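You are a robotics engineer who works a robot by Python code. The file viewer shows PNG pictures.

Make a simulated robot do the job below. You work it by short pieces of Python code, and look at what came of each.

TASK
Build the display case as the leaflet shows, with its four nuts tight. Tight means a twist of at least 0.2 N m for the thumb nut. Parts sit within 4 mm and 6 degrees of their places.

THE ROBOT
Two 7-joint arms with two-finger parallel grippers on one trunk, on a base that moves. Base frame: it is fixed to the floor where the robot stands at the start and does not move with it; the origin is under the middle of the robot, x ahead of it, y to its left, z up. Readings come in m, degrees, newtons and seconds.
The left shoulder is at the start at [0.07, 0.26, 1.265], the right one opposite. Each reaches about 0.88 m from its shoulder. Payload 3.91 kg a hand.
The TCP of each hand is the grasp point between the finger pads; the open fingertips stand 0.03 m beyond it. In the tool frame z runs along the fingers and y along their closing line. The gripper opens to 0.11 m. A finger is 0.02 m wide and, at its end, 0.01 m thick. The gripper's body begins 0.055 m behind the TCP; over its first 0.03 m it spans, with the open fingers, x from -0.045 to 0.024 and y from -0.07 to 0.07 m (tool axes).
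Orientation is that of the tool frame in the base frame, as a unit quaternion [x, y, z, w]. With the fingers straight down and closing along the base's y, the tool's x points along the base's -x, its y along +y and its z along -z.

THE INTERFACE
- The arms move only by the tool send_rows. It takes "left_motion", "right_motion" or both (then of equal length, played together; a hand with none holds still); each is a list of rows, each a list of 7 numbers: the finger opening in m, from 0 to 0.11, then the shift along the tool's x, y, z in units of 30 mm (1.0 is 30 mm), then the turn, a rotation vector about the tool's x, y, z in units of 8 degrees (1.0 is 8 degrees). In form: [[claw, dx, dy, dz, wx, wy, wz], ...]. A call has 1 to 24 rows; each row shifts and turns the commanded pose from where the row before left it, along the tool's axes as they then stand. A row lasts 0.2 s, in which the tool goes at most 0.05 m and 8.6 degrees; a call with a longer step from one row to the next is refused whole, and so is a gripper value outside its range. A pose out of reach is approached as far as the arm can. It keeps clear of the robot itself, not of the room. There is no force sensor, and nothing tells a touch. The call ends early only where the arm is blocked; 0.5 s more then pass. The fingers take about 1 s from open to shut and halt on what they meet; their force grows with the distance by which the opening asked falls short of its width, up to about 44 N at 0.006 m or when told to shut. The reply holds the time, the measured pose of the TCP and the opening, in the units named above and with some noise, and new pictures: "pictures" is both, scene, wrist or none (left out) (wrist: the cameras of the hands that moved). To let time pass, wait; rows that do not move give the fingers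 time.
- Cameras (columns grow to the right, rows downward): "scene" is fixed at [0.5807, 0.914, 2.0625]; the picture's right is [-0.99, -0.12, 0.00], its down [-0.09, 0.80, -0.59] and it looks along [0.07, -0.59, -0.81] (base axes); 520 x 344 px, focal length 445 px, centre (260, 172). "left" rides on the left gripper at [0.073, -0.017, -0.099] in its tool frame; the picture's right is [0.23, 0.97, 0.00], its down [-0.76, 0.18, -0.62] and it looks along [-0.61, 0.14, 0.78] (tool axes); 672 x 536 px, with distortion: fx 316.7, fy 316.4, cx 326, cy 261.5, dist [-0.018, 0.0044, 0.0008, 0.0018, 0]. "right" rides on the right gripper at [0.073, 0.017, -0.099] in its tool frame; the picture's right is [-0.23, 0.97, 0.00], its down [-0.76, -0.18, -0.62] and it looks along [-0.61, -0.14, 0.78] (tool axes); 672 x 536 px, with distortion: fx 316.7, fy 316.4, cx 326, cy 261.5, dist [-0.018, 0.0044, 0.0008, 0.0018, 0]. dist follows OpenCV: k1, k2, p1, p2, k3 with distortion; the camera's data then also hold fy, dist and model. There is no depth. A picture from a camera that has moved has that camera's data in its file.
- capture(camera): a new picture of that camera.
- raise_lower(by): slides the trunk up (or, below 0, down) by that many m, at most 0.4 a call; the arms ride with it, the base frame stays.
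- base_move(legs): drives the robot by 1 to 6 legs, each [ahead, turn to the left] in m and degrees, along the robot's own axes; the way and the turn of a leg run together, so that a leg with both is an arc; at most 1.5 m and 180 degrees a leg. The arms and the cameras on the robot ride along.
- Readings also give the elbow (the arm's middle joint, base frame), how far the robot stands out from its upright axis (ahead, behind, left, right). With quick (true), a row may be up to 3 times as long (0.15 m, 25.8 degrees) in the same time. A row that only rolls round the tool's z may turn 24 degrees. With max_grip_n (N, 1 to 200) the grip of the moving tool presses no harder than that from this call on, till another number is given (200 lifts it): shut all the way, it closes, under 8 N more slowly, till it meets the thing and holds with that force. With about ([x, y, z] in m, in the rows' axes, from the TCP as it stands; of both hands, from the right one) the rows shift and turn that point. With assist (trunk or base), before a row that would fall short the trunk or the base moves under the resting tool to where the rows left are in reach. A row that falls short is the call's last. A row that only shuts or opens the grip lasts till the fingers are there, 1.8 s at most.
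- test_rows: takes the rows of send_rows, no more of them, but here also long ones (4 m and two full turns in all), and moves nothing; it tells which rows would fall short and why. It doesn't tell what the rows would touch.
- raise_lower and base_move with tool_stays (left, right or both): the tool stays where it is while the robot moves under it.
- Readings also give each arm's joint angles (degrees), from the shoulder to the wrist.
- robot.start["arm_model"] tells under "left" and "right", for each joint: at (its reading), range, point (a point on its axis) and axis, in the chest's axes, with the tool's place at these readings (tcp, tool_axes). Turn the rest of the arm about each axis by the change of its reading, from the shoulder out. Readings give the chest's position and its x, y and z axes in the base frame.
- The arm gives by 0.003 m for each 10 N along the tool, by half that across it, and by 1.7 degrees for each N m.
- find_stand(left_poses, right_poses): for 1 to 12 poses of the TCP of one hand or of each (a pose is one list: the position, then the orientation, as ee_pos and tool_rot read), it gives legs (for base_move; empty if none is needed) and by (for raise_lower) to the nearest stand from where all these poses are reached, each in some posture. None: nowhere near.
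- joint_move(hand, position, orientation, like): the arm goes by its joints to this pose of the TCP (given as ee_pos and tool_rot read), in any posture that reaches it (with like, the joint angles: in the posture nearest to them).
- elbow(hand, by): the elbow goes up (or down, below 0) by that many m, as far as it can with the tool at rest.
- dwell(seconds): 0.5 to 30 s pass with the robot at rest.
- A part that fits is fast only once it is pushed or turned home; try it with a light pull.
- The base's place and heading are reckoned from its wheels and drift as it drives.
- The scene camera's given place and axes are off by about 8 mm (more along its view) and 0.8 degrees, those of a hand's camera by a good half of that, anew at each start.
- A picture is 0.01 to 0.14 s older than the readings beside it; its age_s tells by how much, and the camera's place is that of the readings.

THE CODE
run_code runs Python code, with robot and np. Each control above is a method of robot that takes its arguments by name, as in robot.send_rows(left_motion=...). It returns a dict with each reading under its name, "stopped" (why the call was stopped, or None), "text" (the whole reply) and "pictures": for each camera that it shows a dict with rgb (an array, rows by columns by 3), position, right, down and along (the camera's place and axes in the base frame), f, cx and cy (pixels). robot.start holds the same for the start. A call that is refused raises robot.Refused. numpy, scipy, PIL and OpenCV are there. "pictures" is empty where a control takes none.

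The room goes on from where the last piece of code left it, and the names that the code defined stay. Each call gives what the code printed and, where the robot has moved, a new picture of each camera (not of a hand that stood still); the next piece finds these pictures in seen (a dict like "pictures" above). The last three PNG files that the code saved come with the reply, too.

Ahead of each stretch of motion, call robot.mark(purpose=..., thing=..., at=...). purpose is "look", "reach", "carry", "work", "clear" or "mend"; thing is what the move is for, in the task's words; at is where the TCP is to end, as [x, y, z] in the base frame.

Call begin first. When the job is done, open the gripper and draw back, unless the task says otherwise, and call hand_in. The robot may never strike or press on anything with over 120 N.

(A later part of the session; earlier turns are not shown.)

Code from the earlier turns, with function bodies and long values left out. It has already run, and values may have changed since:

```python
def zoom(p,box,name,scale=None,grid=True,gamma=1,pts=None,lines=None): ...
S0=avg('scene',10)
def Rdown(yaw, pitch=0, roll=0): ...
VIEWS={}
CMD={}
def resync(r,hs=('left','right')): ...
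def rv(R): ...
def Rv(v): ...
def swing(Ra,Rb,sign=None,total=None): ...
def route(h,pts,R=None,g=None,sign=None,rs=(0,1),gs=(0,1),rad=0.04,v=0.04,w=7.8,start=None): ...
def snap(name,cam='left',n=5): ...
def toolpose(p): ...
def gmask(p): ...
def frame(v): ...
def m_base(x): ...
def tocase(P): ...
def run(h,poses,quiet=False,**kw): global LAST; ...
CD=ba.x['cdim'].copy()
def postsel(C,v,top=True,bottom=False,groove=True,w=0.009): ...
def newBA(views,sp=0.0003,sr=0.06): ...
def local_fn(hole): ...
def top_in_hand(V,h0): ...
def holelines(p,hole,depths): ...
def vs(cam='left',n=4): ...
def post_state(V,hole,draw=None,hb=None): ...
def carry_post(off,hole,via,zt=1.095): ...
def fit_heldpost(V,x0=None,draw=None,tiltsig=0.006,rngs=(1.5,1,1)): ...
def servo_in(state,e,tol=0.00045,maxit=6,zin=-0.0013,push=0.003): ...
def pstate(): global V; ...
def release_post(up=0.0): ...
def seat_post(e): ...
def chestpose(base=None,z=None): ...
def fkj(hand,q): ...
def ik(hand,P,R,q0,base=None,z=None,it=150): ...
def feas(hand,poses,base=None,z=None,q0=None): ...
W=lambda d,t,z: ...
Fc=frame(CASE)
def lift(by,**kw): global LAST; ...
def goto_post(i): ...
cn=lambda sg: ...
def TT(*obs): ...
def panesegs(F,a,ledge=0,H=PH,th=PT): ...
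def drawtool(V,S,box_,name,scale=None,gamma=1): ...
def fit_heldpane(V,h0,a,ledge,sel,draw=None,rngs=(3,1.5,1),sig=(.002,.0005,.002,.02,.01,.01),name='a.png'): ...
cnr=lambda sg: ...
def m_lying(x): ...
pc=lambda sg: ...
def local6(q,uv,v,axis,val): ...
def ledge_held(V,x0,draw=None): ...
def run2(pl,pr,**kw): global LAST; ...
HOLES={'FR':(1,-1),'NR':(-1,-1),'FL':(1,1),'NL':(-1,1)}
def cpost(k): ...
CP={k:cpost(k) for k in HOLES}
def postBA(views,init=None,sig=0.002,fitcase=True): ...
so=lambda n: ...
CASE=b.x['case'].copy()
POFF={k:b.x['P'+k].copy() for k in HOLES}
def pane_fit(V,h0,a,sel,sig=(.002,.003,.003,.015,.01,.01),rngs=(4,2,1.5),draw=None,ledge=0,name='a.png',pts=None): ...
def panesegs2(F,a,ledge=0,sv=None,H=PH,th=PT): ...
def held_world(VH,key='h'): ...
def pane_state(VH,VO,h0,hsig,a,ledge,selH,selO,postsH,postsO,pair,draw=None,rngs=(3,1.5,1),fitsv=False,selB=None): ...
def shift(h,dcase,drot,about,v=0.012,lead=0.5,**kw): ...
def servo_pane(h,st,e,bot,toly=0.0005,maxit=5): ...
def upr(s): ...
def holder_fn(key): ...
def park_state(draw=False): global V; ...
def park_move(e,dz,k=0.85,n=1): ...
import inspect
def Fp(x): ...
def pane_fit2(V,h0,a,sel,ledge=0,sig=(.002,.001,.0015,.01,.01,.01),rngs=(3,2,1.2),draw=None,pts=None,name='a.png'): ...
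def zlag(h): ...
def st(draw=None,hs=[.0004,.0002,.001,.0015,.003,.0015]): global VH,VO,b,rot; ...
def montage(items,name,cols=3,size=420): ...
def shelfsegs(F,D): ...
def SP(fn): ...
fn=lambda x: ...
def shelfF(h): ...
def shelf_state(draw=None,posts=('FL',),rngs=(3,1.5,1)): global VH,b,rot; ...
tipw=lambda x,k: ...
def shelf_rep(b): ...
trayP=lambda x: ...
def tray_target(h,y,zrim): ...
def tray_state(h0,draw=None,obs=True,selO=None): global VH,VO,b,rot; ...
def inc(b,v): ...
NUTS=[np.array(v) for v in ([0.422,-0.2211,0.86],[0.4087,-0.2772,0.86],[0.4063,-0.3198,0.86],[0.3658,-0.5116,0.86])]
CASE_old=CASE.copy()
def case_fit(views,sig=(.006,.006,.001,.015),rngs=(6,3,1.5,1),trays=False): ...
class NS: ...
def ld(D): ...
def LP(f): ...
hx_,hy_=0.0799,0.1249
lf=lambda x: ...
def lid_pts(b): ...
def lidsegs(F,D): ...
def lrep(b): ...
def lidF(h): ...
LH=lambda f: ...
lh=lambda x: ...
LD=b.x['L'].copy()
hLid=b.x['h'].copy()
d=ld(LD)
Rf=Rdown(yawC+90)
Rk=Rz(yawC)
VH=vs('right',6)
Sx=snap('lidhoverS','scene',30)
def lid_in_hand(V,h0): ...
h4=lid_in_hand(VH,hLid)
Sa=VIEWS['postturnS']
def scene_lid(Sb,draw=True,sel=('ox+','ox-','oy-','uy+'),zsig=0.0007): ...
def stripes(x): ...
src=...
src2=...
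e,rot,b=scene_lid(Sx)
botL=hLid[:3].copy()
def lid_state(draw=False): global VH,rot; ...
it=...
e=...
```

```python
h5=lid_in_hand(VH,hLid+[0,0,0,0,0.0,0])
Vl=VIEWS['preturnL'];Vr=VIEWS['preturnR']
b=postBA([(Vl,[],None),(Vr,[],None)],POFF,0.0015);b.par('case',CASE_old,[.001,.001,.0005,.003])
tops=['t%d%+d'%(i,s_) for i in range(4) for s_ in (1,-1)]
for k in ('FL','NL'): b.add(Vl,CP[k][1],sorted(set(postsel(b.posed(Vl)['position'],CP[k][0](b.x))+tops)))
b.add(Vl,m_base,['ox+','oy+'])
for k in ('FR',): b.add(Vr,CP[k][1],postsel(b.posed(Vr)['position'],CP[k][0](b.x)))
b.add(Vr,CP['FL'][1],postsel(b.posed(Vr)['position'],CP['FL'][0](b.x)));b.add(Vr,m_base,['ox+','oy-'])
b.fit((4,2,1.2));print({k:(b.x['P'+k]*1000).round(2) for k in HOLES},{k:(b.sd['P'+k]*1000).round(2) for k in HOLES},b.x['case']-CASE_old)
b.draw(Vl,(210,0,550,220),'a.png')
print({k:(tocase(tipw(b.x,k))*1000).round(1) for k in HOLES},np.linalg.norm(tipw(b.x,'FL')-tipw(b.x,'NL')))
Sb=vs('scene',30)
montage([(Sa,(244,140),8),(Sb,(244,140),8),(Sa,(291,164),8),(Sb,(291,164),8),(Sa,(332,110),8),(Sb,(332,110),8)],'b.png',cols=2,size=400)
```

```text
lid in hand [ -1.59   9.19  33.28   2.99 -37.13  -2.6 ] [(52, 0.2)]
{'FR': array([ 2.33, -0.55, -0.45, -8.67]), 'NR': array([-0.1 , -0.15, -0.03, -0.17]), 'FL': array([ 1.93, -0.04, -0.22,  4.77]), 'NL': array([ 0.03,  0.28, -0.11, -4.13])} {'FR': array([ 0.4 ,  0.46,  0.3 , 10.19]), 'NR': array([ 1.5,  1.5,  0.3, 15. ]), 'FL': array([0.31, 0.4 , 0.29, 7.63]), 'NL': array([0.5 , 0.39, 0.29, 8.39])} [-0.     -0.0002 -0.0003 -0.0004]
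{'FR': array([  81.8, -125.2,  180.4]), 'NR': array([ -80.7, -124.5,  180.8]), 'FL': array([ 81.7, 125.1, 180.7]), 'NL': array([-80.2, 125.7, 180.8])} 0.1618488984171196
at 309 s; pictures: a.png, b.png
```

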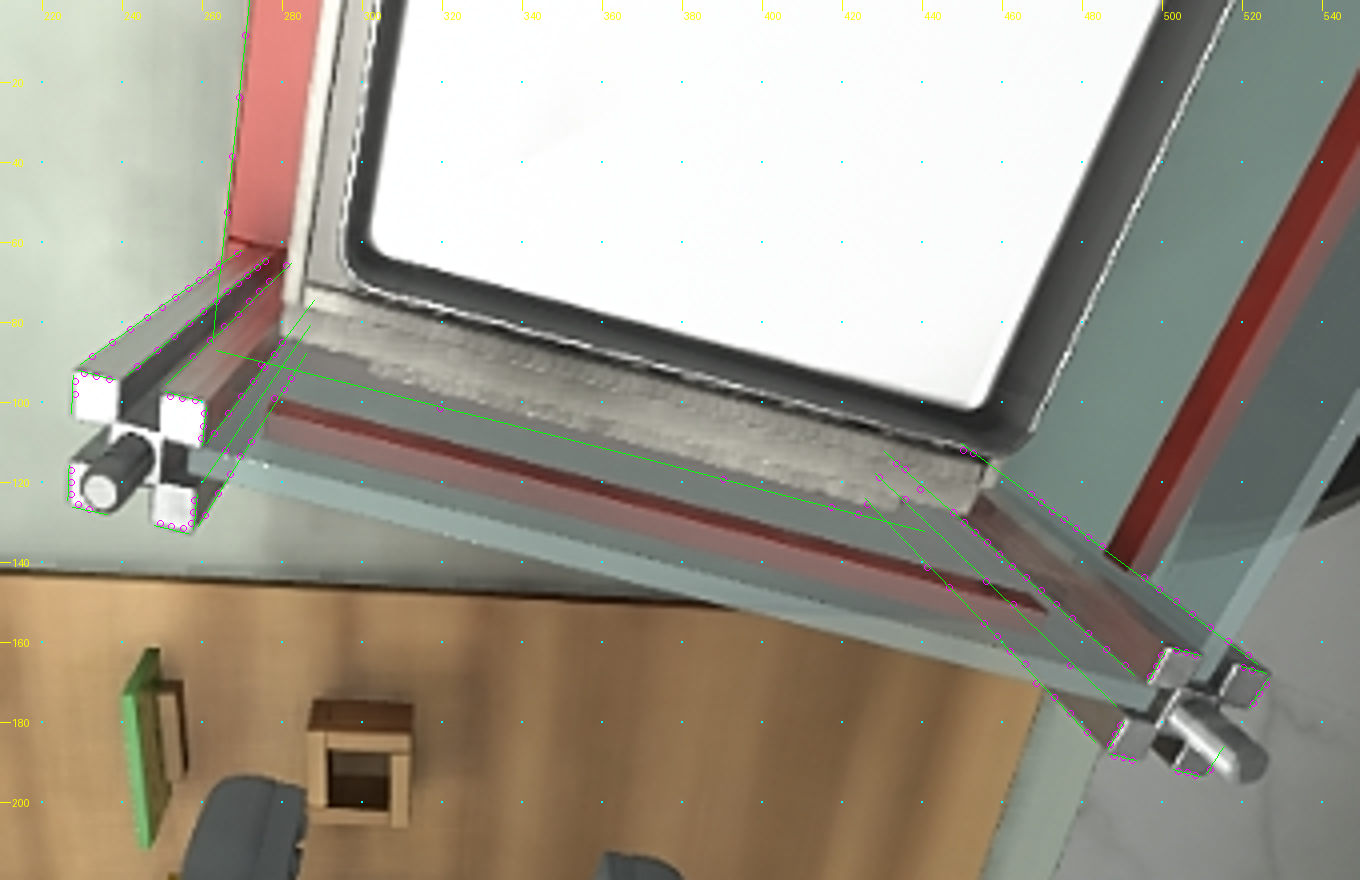

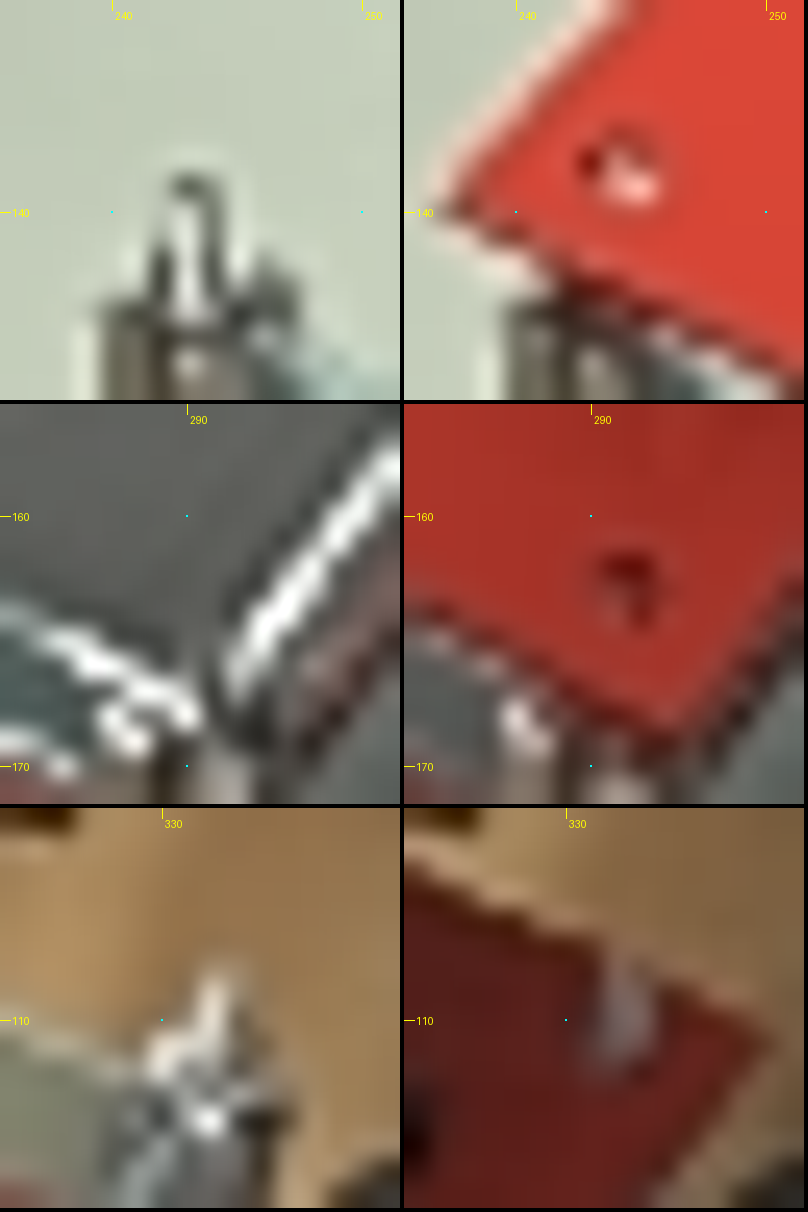

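```python
robot.mark(purpose='work',thing='lid',at=Fc([d.wx,0,0.165+0.033]).tolist())
def lid_fk():
    global VH,hcur
    VH=vs('right',4);hcur=lid_in_hand(VH,hcur);Pt,Rt=toolpose(VH);hh=hLid+(hcur-h4)
    C={k:tocase(Pt+Rt@lidF(hh)([s[0]*hx_,s[1]*hy_,0]))-[s[0]*hx_,s[1]*hy_,0.181] for k,s in HOLES.items()}
    print({k:(v*1000).round(1).tolist() for k,v in C.items()},'arm tilt',np.degrees(Rk.T@rv(Rt@CMD['right'][1].T)).round(2),'lag',round(zlag('right')*1000,1));return C
hcur=h5.copy();C=lid_fk()
shift('right',[0.0016,0.0005,0.0004],[0,0,-0.1],botL,quiet=True)
C=lid_fk()
Sb=vs('scene',20);zoom(Sb,(230,90,345,215),'a.png',scale=8)
```

```text
lid in hand [ -1.6    9.2   33.27   3.49 -37.67  -2.49] [(52, 0.19)]
{'FR': [0.5, -0.1, -8.3], 'NR': [0.5, 0.4, -11.6], 'FL': [1.0, -0.4, 3.9], 'NL': [1.0, 0.1, 0.6]} arm tilt [ 0.72 -0.59 -0.36] lag 0.2
lid in hand [ -1.6    9.22  33.28   3.67 -37.88  -2.37] [(52, 0.19)]
{'FR': [2.4, -0.2, -6.3], 'NR': [2.4, -0.7, -9.1], 'FL': [1.3, -0.4, 4.5], 'NL': [1.3, -1.0, 1.7]} arm tilt [ 0.39 -0.42  0.12] lag -0.9
at 310 s; pictures: scene, a.png
```

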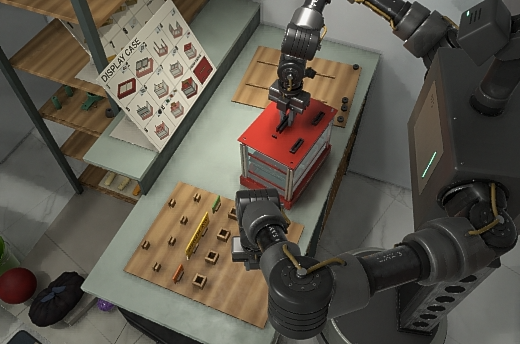

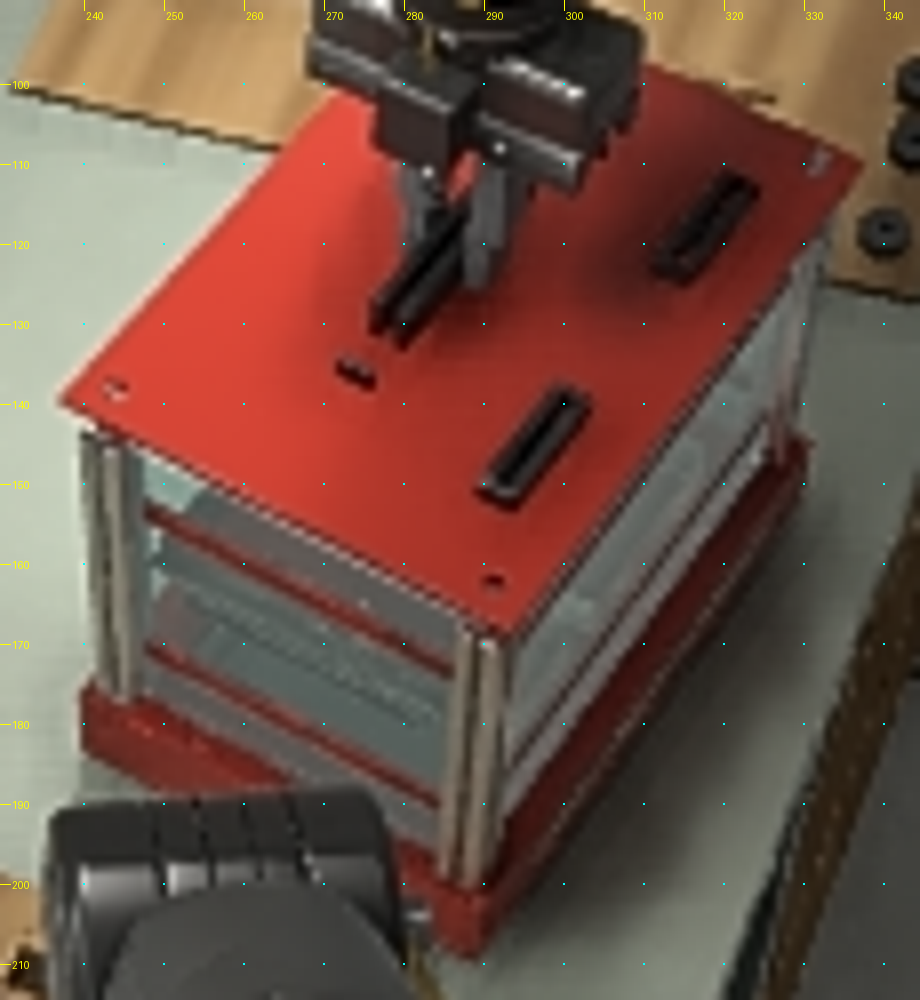

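```python
POFF['FL']=np.array([0.0019,0,-0.0002,0.003]);POFF['FR']=np.array([0.0022,-0.0004,-0.0004,-0.005]);POFF['NL']=np.array([0.0,0.0002,-0.0001,-0.004])
src3=src2.replace("o=Pt+Rt@hLid[:3];w=rv(Rt@Rv(hLid[3:])@Rf.T)","hh=hLid+(hcur-h4);o=Pt+Rt@hh[:3];w=rv(Rt@Rv(hh[3:])@Rf.T)").replace("    if draw:","    print({k:(v*1000).round(1).tolist() for k,v in E.items()},{k:(b.x['P'+k]*1000).round(1).tolist() for k in HOLES})\n    if draw:")
exec(src3)
e,rot,b=scene_lid(Sb)
hsave=hcur.copy();VHs=VH
```

```text
lid top - stud tips [-0.19 -1.05 -2.18] rot [ 2.53 -1.01  0.03] sd [0.7 1.  0.7 2.8 2.9 5.7] cam [ 0.6 -6.6 -3.8  8.4  6.1  5.1] [(34, 0.26), (10, 0.24), (12, 0.21), (12, 0.23), (7, 0.2), (69, 0.29), (45, 0.15)]
{'FR': [-1.4, -0.6, -6.1], 'NR': [1.2, -0.9, -9.2], 'FL': [-1.3, -1.2, 4.8], 'NL': [0.8, -1.5, 1.8]} {'FR': [2.3, -0.4, -0.4, -5.2], 'NR': [-0.1, -0.2, -0.0, 0.7], 'FL': [1.9, 0.0, -0.2, 3.3], 'NL': [0.0, 0.2, -0.1, -4.5]}
at 310 s; pictures: a.png, b.png
```

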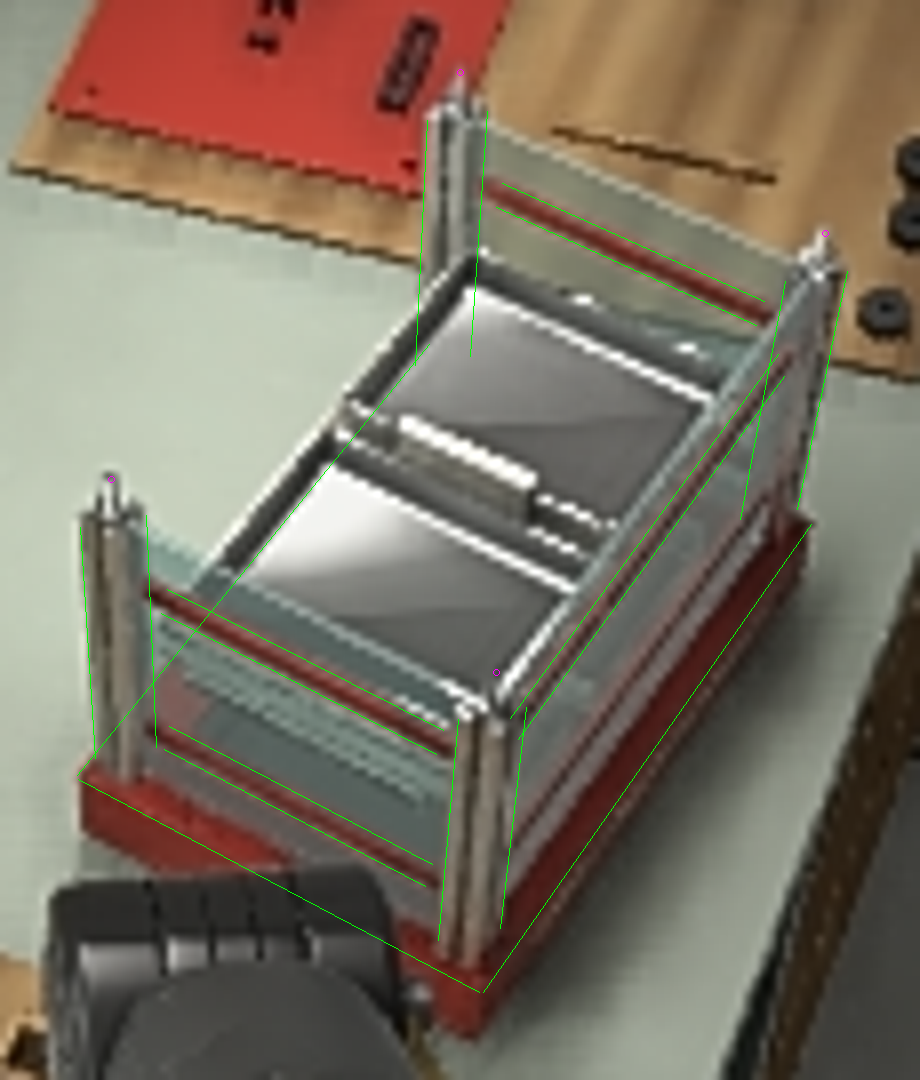

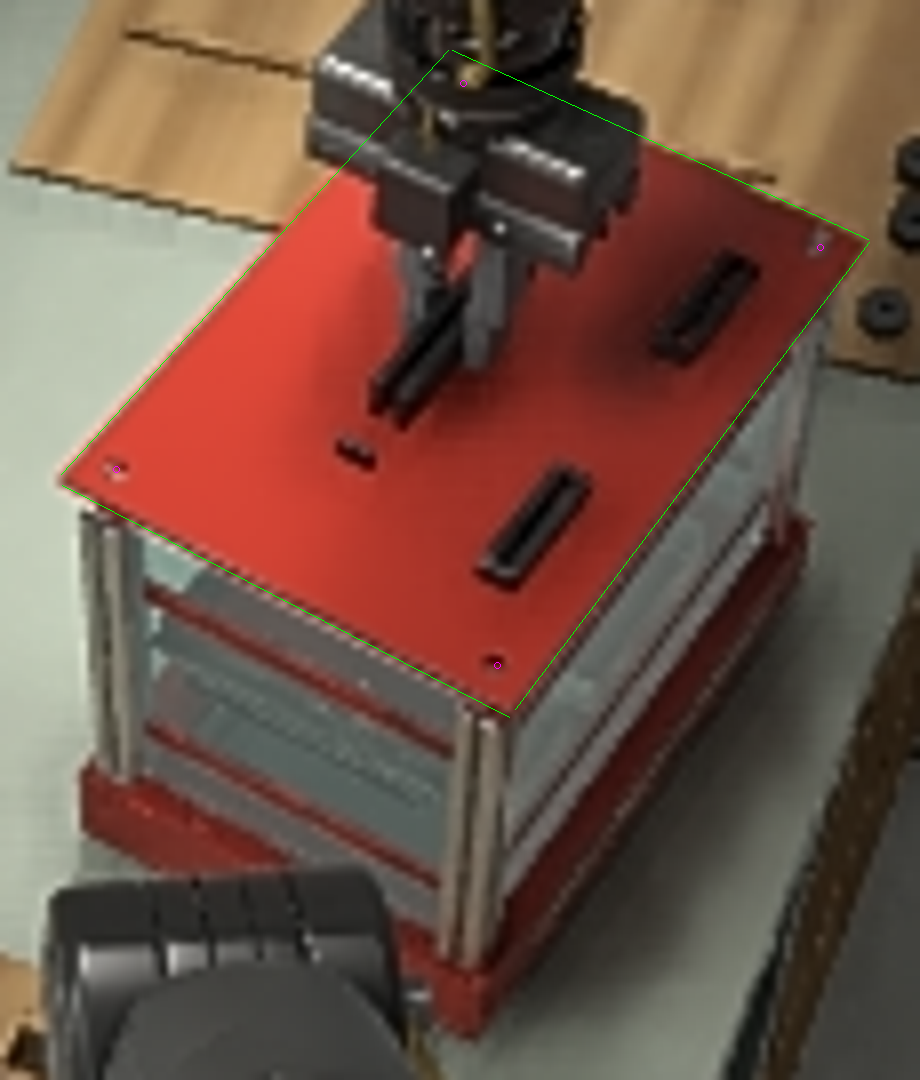

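```python
shift('right',[-0.0002,0.0014,0.0030],[0,0,0],botL,quiet=True)
C=lid_fk();Sb=vs('scene',20);e,rot,b=scene_lid(Sb,draw=False)
```

```text
lid in hand [ -1.61   9.22  33.28   2.84 -37.77  -2.67] [(52, 0.19)]
{'FR': [2.3, 2.1, -4.7], 'NR': [2.3, 2.2, -6.3], 'FL': [2.5, 2.0, 3.0], 'NL': [2.5, 2.1, 1.4]} arm tilt [-0.32 -0.01 -0.17] lag 1.5
lid top - stud tips [ 0.49 -0.16 -1.43] rot [ 1.79 -0.55 -0.16] sd [0.7 1.  0.7 2.8 2.9 5.7] cam [ 0.6 -6.8 -3.9  8.5  5.9  4.9] [(34, 0.25), (10, 0.24), (12, 0.22), (12, 0.23), (7, 0.2), (68, 0.29), (49, 0.14)]
{'FR': [-1.2, -0.0, -4.3], 'NR': [1.4, 0.2, -6.2], 'FL': [-0.2, -0.5, 3.3], 'NL': [1.9, -0.3, 1.6]} {'FR': [2.3, -0.4, -0.4, -5.2], 'NR': [-0.1, -0.2, -0.0, 0.7], 'FL': [1.9, 0.0, -0.2, 3.3], 'NL': [0.0, 0.2, -0.1, -4.5]}
at 311 s; pictures: scene
```

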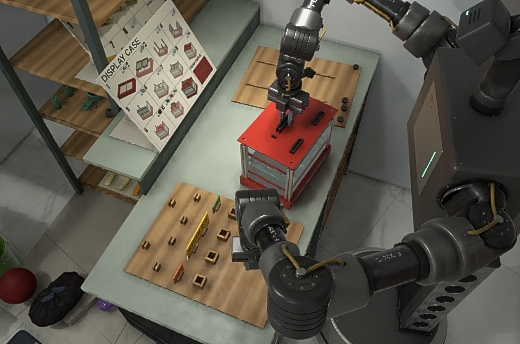

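```python
shift('right',[-0.0008,0,-0.008],[-1.6,0.45,0.1],botL,v=0.004,lead=0.8,quiet=True)
C=lid_fk()
if max(v[2] for v in C.values())<-0.006:
    zc_=np.mean([v[2] for v in C.values()]);tx=np.degrees((C['FL'][2]+C['NL'][2]-C['FR'][2]-C['NR'][2])/2/0.2498);ty=-np.degrees((C['FL'][2]+C['FR'][2]-C['NL'][2]-C['NR'][2])/2/0.1598)
    shift('right',[-0.0008,0,-0.016-zc_-0.004],[-tx*.8,-ty*.8,0],botL,v=0.005,quiet=True)
    C=lid_fk()
Sb=vs('scene',20);e,rot,b=scene_lid(Sb,draw=True)
```

```text
lid in hand [ -1.6    9.23  33.28   2.38 -37.78  -2.39] [(52, 0.18)]
{'FR': [2.0, 0.7, -8.8], 'NR': [2.0, 1.3, -8.5], 'FL': [3.0, 0.7, -6.7], 'NL': [3.0, 1.3, -6.4]} arm tilt [-0.    0.17 -0.42] lag -0.5
lid in hand [ -1.61   9.28  33.22  -2.4  -37.7   -2.87] [(52, 0.19)]
{'FR': [-0.1, 1.9, -15.1], 'NR': [-0.1, 2.4, -14.7], 'FL': [0.7, 1.9, -15.3], 'NL': [0.7, 2.4, -14.9]} arm tilt [-0.15  0.   -0.41] lag -5.5
lid top - stud tips [ -1.66  -0.74 -14.79] rot [-0.02  0.11 -0.27] sd [0.7 1.  0.7 2.8 2.9 5.8] cam [ 0.7 -6.7 -3.8  8.5  6.1  5. ] [(34, 0.26), (10, 0.24), (12, 0.22), (12, 0.23), (7, 0.2), (69, 0.29), (58, 0.18)]
{'FR': [-3.6, -0.8, -14.7], 'NR': [-1.0, -0.3, -14.8], 'FL': [-2.0, -1.2, -15.0], 'NL': [0.0, -0.6, -14.8]} {'FR': [2.3, -0.4, -0.4, -5.2], 'NR': [-0.1, -0.2, -0.0, 0.7], 'FL': [1.9, 0.0, -0.2, 3.3], 'NL': [0.0, 0.2, -0.1, -4.5]}
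at 314 s; pictures: scene, right, a.png, b.png
```

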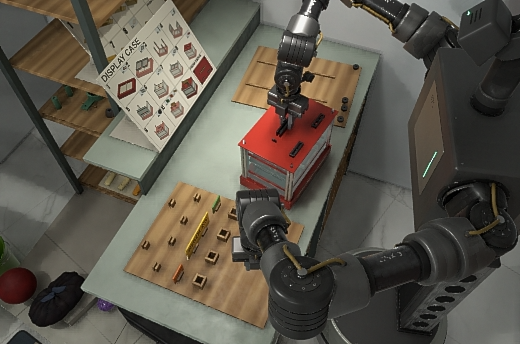

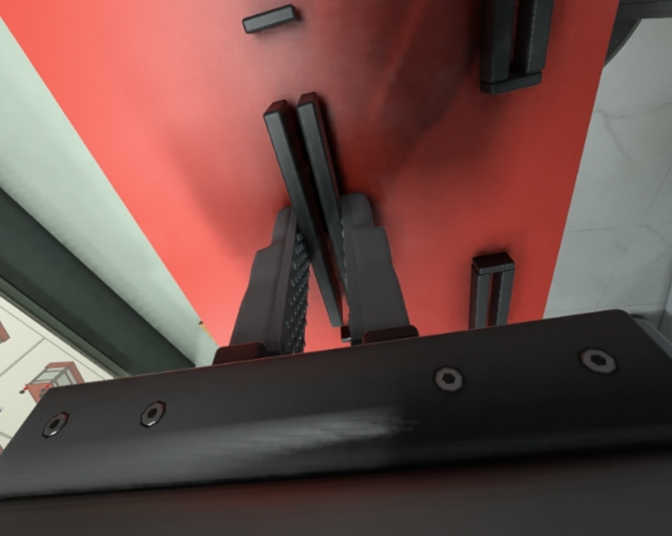

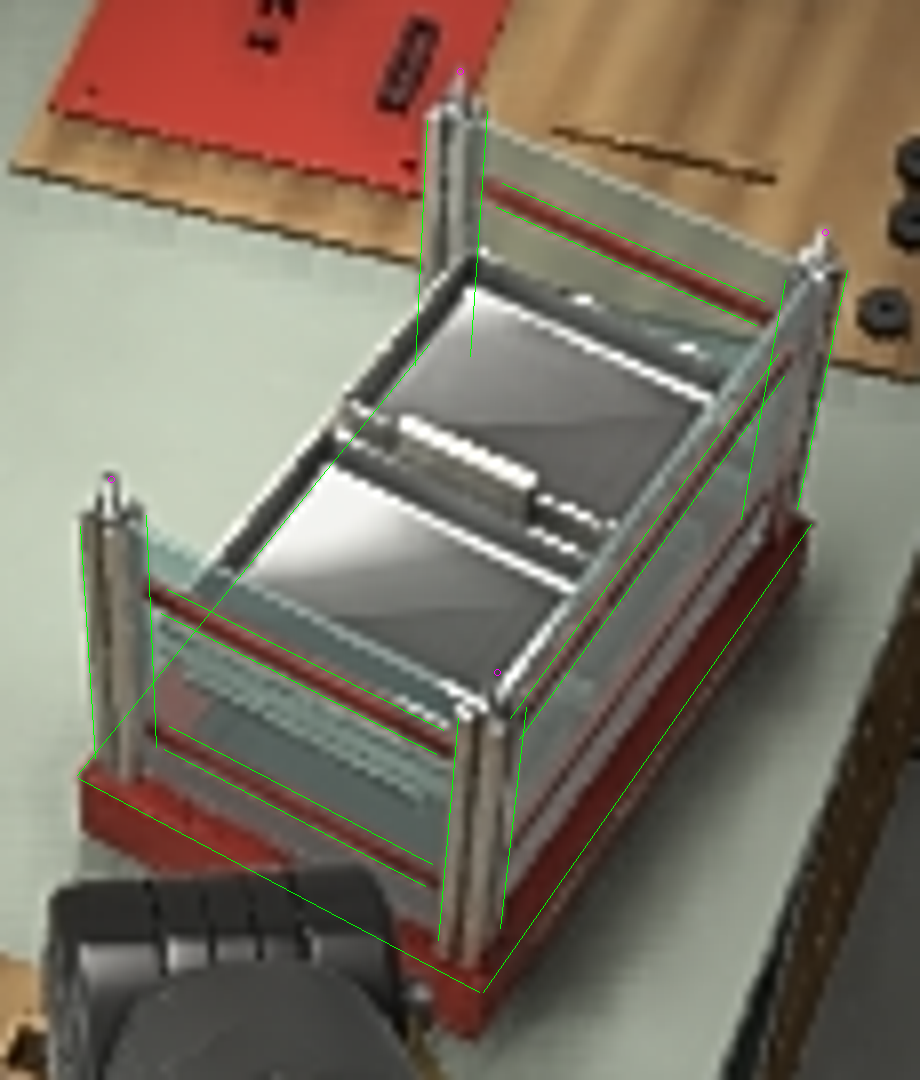

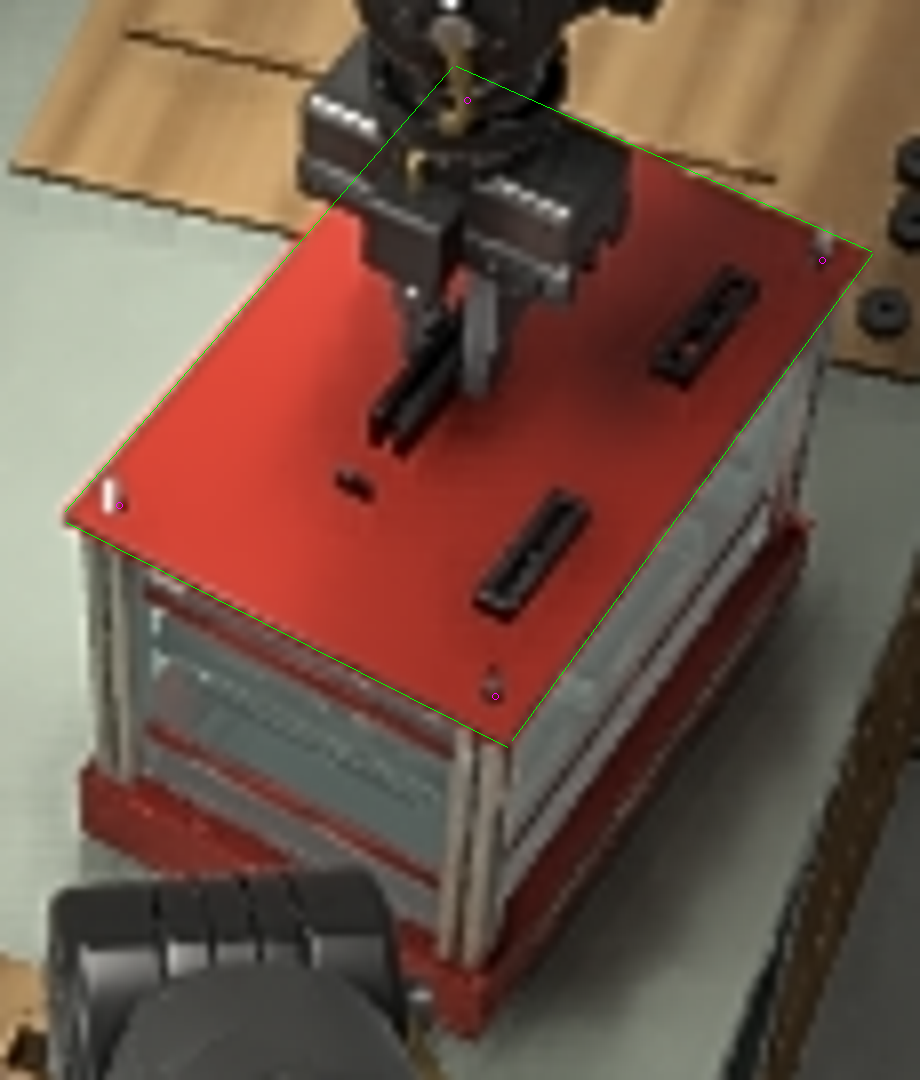

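```python
PN=[('n%d'%i,NUTS[i]+[0,0,0.02],Rdown(170)) for i in range(4)]+[(k,Fc([0.0799*s[0],0.1249*s[1],0.205]),Rdown(170)) for k,s in HOLES.items()]+[('NRhi',Fc([-0.08,-0.125,0.25]),Rdown(170))]
PSg=[('g',W(0.725,0.40,0.9),Rdown(75)),('y',W(0.725,0.50,0.9),Rdown(75)),('o',W(0.725,0.64,0.9),Rdown(75)),('oup',W(0.70,0.6,1.12),Rdown(75)),('sR',Fc([-0.062,-0.066,0.21]),Rf),('sL',Fc([-0.062,0.066,0.21]),Rf),('sC',Fc([0.01,0,0.23]),Rf)]
for hd in (-10,-14,-18,-22):
  for z in (1.32,1.36,1.40):
    print(hd,z,feas('right',PN,base=[0.1408,0.2127,hd],z=z,q0=[80,20,-120,50,-50,20,0]),'|',feas('left',PSg,base=[0.1408,0.2127,hd],z=z,q0=[90,30,-118,70,-60,10,-110]))
```

```text
-10 1.32 n0:24(j4) n1:26(j5) n2:27(j5) n3:31(j5) FR:20(j5) NR:5(j4) FL:16(j2) NL:17(j2) NRhi:4(j4) | g:13(j3) y:19(j3) o:10(j3) oup:16(j3) sR:X36 sL:15(j2) sC:1(j2)
-10 1.36 n0:29(j5) n1:32(j5) n2:33(j5) n3:34(j3) FR:21(j5) NR:7(j4) FL:16(j2) NL:16(j2) NRhi:5(j4) | g:0(j3) y:12(j3) o:0(j3) oup:17(j3) sR:X42 sL:15(j2) sC:1(j2)
-10 1.4 n0:33(j3) n1:34(j3) n2:34(j3) n3:34(j3) FR:22(j5) NR:9(j4) FL:16(j2) NL:16(j2) NRhi:6(j4) | g:X130 y:X34 o:X117 oup:19(j3) sR:X46 sL:14(j2) sC:1(j2)
-14 1.32 n0:24(j5) n1:26(j5) n2:27(j5) n3:30(j5) FR:21(j5) NR:9(j4) FL:10(j2) NL:13(j2) NRhi:8(j4) | g:23(j3) y:23(j3) o:17(j3) oup:16(j5) sR:1(j2) sL:19(j2) sC:7(j2)
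-14 1.36 n0:28(j5) n1:30(j5) n2:32(j5) n3:33(j3) FR:22(j5) NR:11(j4) FL:9(j2) NL:12(j2) NRhi:9(j4) | g:19(j3) y:22(j3) o:14(j3) oup:18(j5) sR:0(j2) sL:19(j2) sC:7(j2)
-14 1.4 n0:32(j5) n1:33(j3) n2:34(j3) n3:33(j3) FR:22(j5) NR:13(j4) FL:9(j2) NL:12(j2) NRhi:10(j4) | g:4(j3) y:16(j3) o:3(j3) oup:19(j5) sR:0(j2) sL:18(j2) sC:6(j2)
-18 1.32 n0:24(j5) n1:25(j5) n2:26(j5) n3:29(j5) FR:22(j5) NR:13(j4) FL:2(j2) NL:8(j2) NRhi:13(j4) | g:24(j5) y:25(j5) o:21(j3) oup:15(j5) sR:5(j2) sL:24(j2) sC:12(j2)
-18 1.36 n0:28(j5) n1:29(j5) n2:30(j5) n3:32(j3) FR:22(j5) NR:15(j4) FL:2(j2) NL:8(j2) NRhi:13(j4) | g:25(j5) y:26(j3) o:20(j3) oup:17(j5) sR:5(j2) sL:23(j2) sC:12(j2)
-18 1.4 n0:31(j5) n1:33(j3) n2:33(j3) n3:33(j3) FR:23(j5) NR:17(j4) FL:1(j2) NL:7(j2) NRhi:14(j4) | g:22(j3) y:24(j3) o:16(j3) oup:18(j5) sR:4(j2) sL:23(j2) sC:12(j2)
-22 1.32 n0:25(j5) n1:25(j5) n2:26(j5) n3:28(j5) FR:22(j5) NR:17(j4) FL:X66 NL:4(j2) NRhi:17(j4) | g:24(j5) y:25(j5) o:23(j3) oup:13(j5) sR:10(j2) sL:26(j5) sC:17(j2)
-22 1.36 n0:27(j5) n1:29(j5) n2:30(j5) n3:31(j3) FR:23(j5) NR:19(j4) FL:X74 NL:4(j2) NRhi:17(j4) | g:26(j5) y:27(j3) o:23(j3) oup:15(j5) sR:9(j2) sL:25(j5) sC:17(j2)
-22 1.4 n0:30(j5) n1:32(j3) n2:32(j3) n3:32(j3) FR:23(j5) NR:21(j4) FL:X87 NL:3(j2) NRhi:18(j4) | g:27(j3) y:27(j3) o:21(j3) oup:17(j5) sR:9(j2) sL:24(j5) sC:17(j2)
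at 314 s; pictures: none, as the robot has not moved
```

```python
P,R,g=CMD['right']
robot.mark(purpose='clear',thing='lid',at=(P+[0,0,0.075]).tolist())
run('right',[(P+[0,0,0.005],R,0.0),(P+[0,0,0.0055],R,0.034)],quiet=True)
P,R,g=CMD['right']
run('right',route('right',[P+[0,0,0.07]],R=Rf,v=0.03,g=0.04))
Vlid=snap('lidon1','right',6)
robot.mark(purpose='reach',thing='first thumb nut',at=(NUTS[0]+[0,0,0.02]).tolist())
r=robot.base_move(legs=[[0.0,-14.3]]);LAST=r;print(r['text'])
gL,gR=CMD['left'][2],CMD['right'][2]
resync(r);CMD['left'][2]=gL;CMD['right'][2]=gR
VR=snap('lidon2','right',6);VL=snap('turn2L','left',6);Sx=snap('turn2S','scene',20)
zoom(VR,(0,0,672,400),'a.png',scale=2);zoom(VL,(0,0,672,400),'b.png',scale=2);zoom(Vlid,(0,0,672,400),'c.png',scale=2)
```

```text
right t 315.8 pos [0.6066, 0.0079, 1.1507] err mm [-0.5  0.9 -1.2] deg [-0.29 -0.18 -0.18] grip 0.0389 q [119.8, 27.4, -113.1, 118.0, -70.3, 19.0, 113.0] chest z 1.316 
    cam-cmd [-0.8  1.1  0.1] [-0.18 -0.14 -0.18]
lidon1 cam-cmd [-1.3  1.6  0.2] [-0.18 -0.14 -0.18]
time: 317.2
left_ee_pos: [0.6892, 0.3186, 1.0319]
left_tool_rot: [-0.667, 0.745, -0.002, -0.006]
left_grip_width: 0.0298
left_joint angles: [102.7, 34.2, -114.7, 109.6, -69.5, 4.4, -96.8]
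left_elbow: [0.6452, 0.5398, 1.3759]
right_ee_pos: [0.5426, -0.099, 1.1514]
right_tool_rot: [-0.422, 0.907, -0.004, 0.0]
right_grip_width: 0.0389
right_joint angles: [119.8, 27.4, -113.0, 118.0, -70.3, 18.9, 113.2]
right_elbow: [0.4003, -0.2842, 1.4788]
trunk travel left (down, up): [-0.826, 0.114]
robot x, y, heading: [0.1447, 0.2083, -15.5]
stands out: [0.555, 0.284, 0.526, 0.481]
chest position: [0.1461, 0.2121, 1.316]
chest axes: [[0.9633, -0.2684, -0.0004], [0.2684, 0.9633, -0.0008], [0.0006, 0.0007, 1.0]]
lidon2 cam-cmd [-0.9 -1.7  0.8] [ 0.06  0.07 -0.14]
turn2L cam-cmd [-1.5 -0.6  0.1] [ 0.02 -0.12  0.14]
at 317 s; pictures: scene, right, left, a.png, b.png, c.png
```

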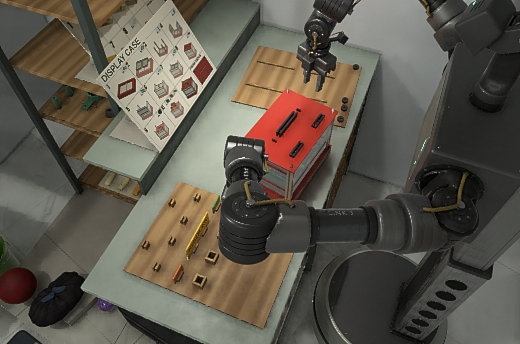

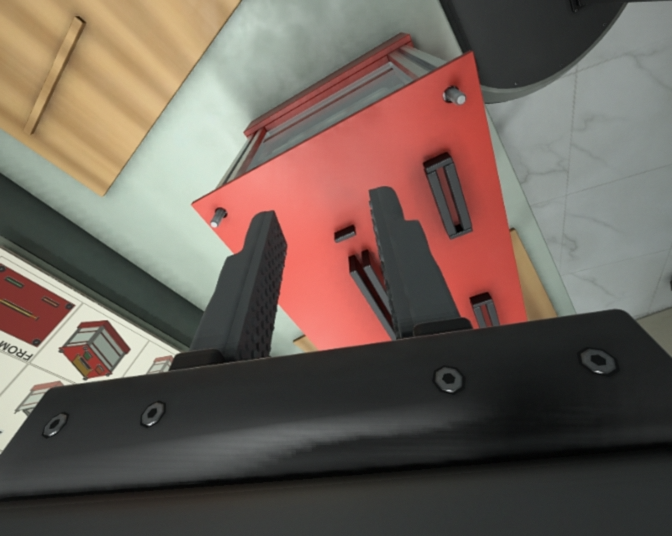

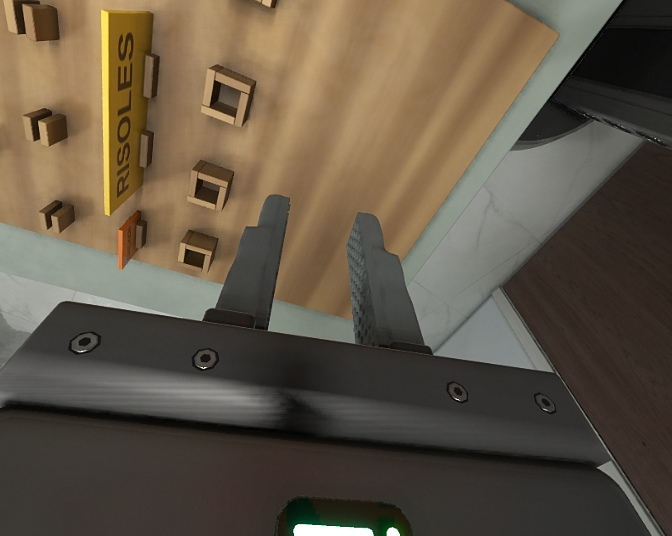

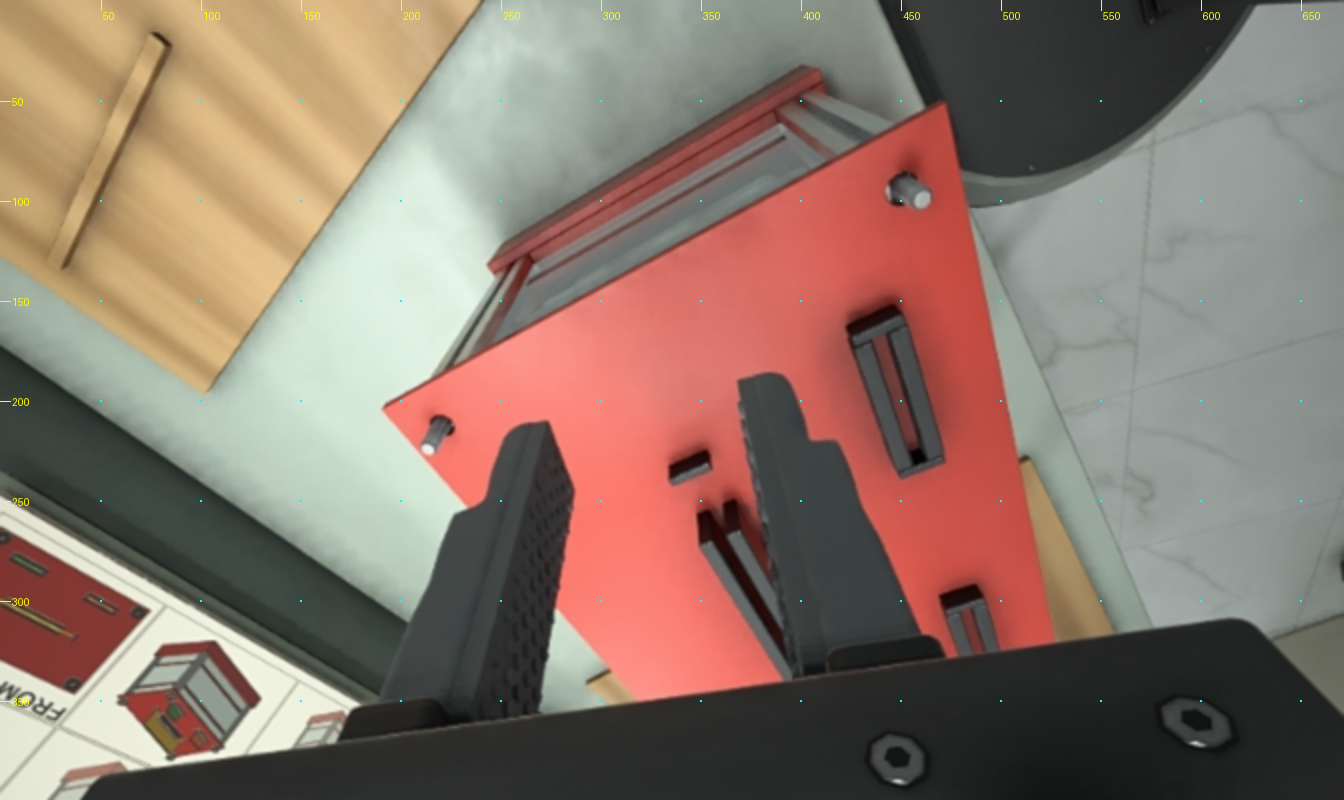

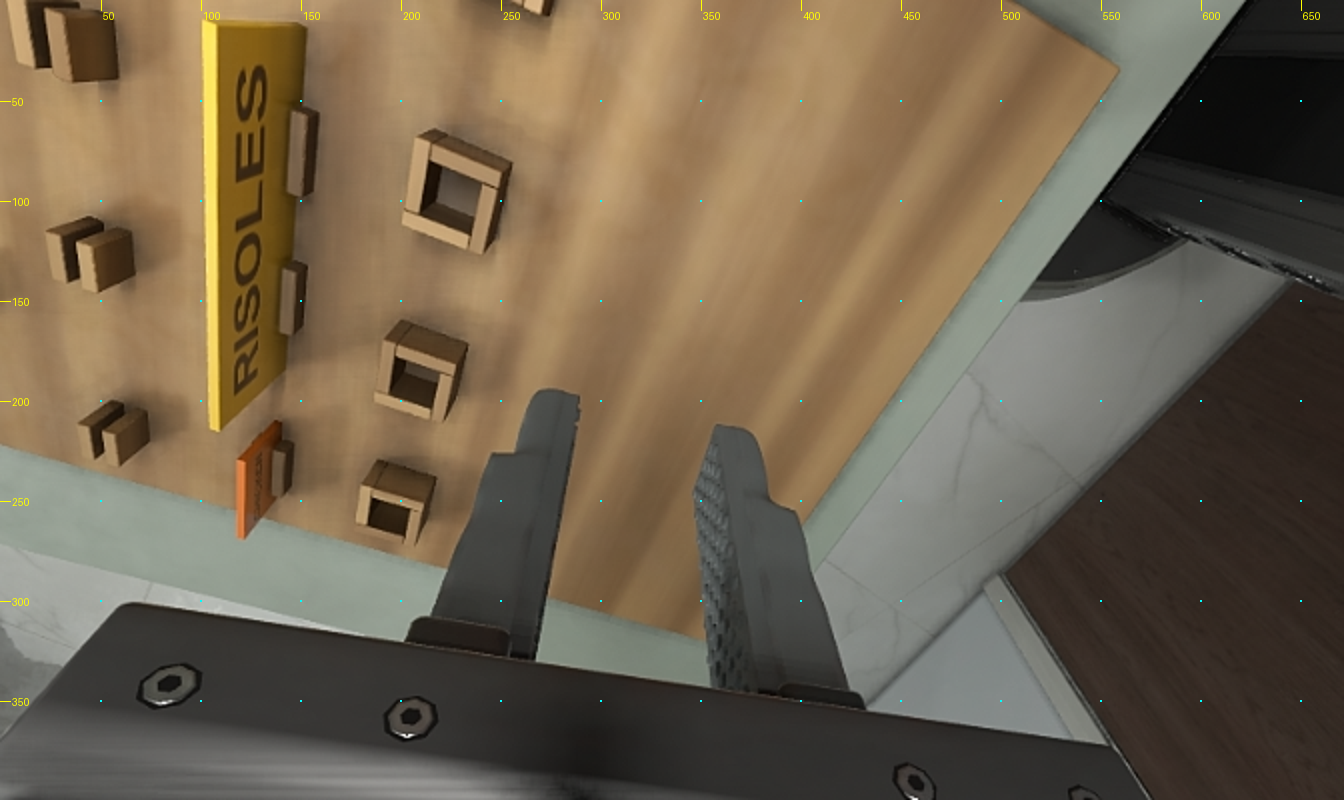

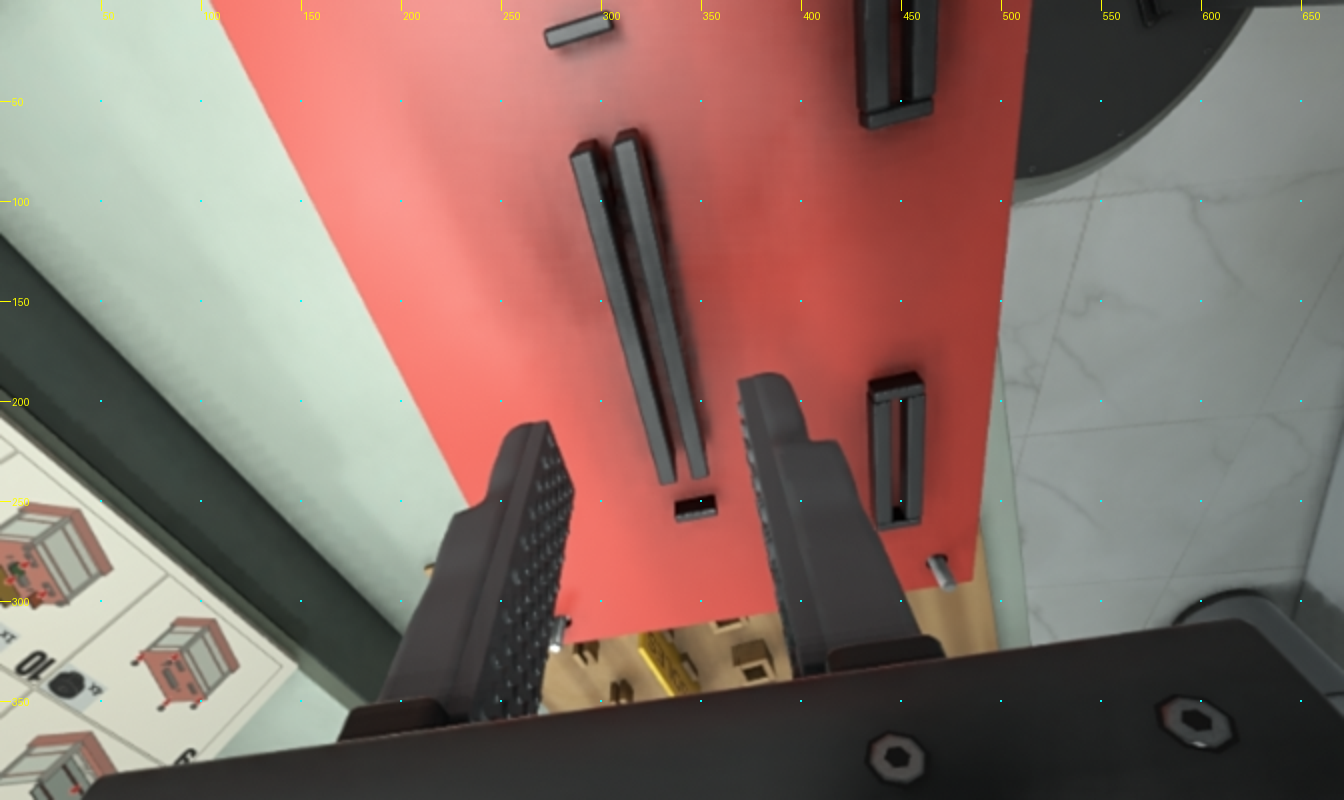

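```python
def lidBA(views,sig=(.003,.003,.0006,.006)):
    b=newBA([v[0] for v in views]);b.par('l',LIDP,list(sig))
    for p,sel in views:
        if 'mask' not in p: p['mask']=gmask(p)
        b.add(p,lambda x:lidsegs(frame(x['l']),LD),sel)
    return b
LIDP=np.r_[Fc([0,0,0.166]),CASE[3]]
b=lidBA([(VR,['ox+','ox-','uy-','sb-y-','sb-x+','s-y+'])]);b.par('case',CASE,[.003,.003,.0006,.006]);b.par('cdim',CD,1e-6);b.add(VR,m_base,['oy-'])
b.par('tips',[0,0,0,0,0.015],[.0012]*4+[.0005])
b.addpt(VR,lambda x:frame(x['l'])([[-hx_+x['tips'][0],-hy_+x['tips'][1],x['tips'][4]],[hx_+x['tips'][2],-hy_+x['tips'][3],x['tips'][4]]]),[(460.3,99),(213.7,224)],0.5)
b.fit((5,3,1.5,1));print(b.x['l'],(b.x['l']-LIDP)*1000,b.x['tips']*1000,(b.x['case']-CASE)*1000,b.x['v_lidon2']*1000);b.draw(VR,(170,20,560,360),'a.png')
LIDP=b.x['l'].copy()
Hn=NUTS[0]*[1,1,0]+[0,0,0.965]
ps=route('right',[np.r_[Fc([-0.04,-0.27,0])[:2],1.12],Hn+[0,0,0.05],Hn],R=Rdown(255),sign=None,rs=(0,0.85),rad=0.05,g=0.04)
for p_ in ps[::2]: print(tocase(p_[0]).round(3),np.degrees(np.arctan2(-p_[1][1,0],-p_[1][0,0])).round(0),tocase(p_[0]+p_[1]@[0.085,0.017,-0.085]).round(3))
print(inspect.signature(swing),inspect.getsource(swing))
```

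```text
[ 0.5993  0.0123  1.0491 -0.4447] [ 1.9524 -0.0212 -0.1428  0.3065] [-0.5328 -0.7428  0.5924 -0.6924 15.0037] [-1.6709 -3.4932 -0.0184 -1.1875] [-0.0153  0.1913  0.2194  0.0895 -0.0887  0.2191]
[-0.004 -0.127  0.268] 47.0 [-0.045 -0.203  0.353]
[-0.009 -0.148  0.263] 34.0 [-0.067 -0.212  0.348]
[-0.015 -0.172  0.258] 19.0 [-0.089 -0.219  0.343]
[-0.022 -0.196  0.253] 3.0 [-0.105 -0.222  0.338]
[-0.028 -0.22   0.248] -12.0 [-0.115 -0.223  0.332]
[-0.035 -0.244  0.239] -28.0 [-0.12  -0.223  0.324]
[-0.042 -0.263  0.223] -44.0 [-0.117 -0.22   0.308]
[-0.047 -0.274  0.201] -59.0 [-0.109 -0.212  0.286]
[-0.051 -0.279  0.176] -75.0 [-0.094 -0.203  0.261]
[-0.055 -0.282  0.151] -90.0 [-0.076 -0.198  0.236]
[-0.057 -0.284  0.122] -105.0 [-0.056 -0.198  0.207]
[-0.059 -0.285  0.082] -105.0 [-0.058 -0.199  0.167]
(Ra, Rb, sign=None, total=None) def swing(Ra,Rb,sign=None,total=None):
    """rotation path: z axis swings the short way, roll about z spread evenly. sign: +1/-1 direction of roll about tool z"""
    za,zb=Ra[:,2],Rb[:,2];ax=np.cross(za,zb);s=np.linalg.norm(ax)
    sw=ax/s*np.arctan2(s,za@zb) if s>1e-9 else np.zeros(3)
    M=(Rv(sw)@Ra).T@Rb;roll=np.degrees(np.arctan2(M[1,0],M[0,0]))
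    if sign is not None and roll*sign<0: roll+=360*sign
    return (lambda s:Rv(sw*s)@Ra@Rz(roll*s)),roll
at 317 s; pictures: a.png
```

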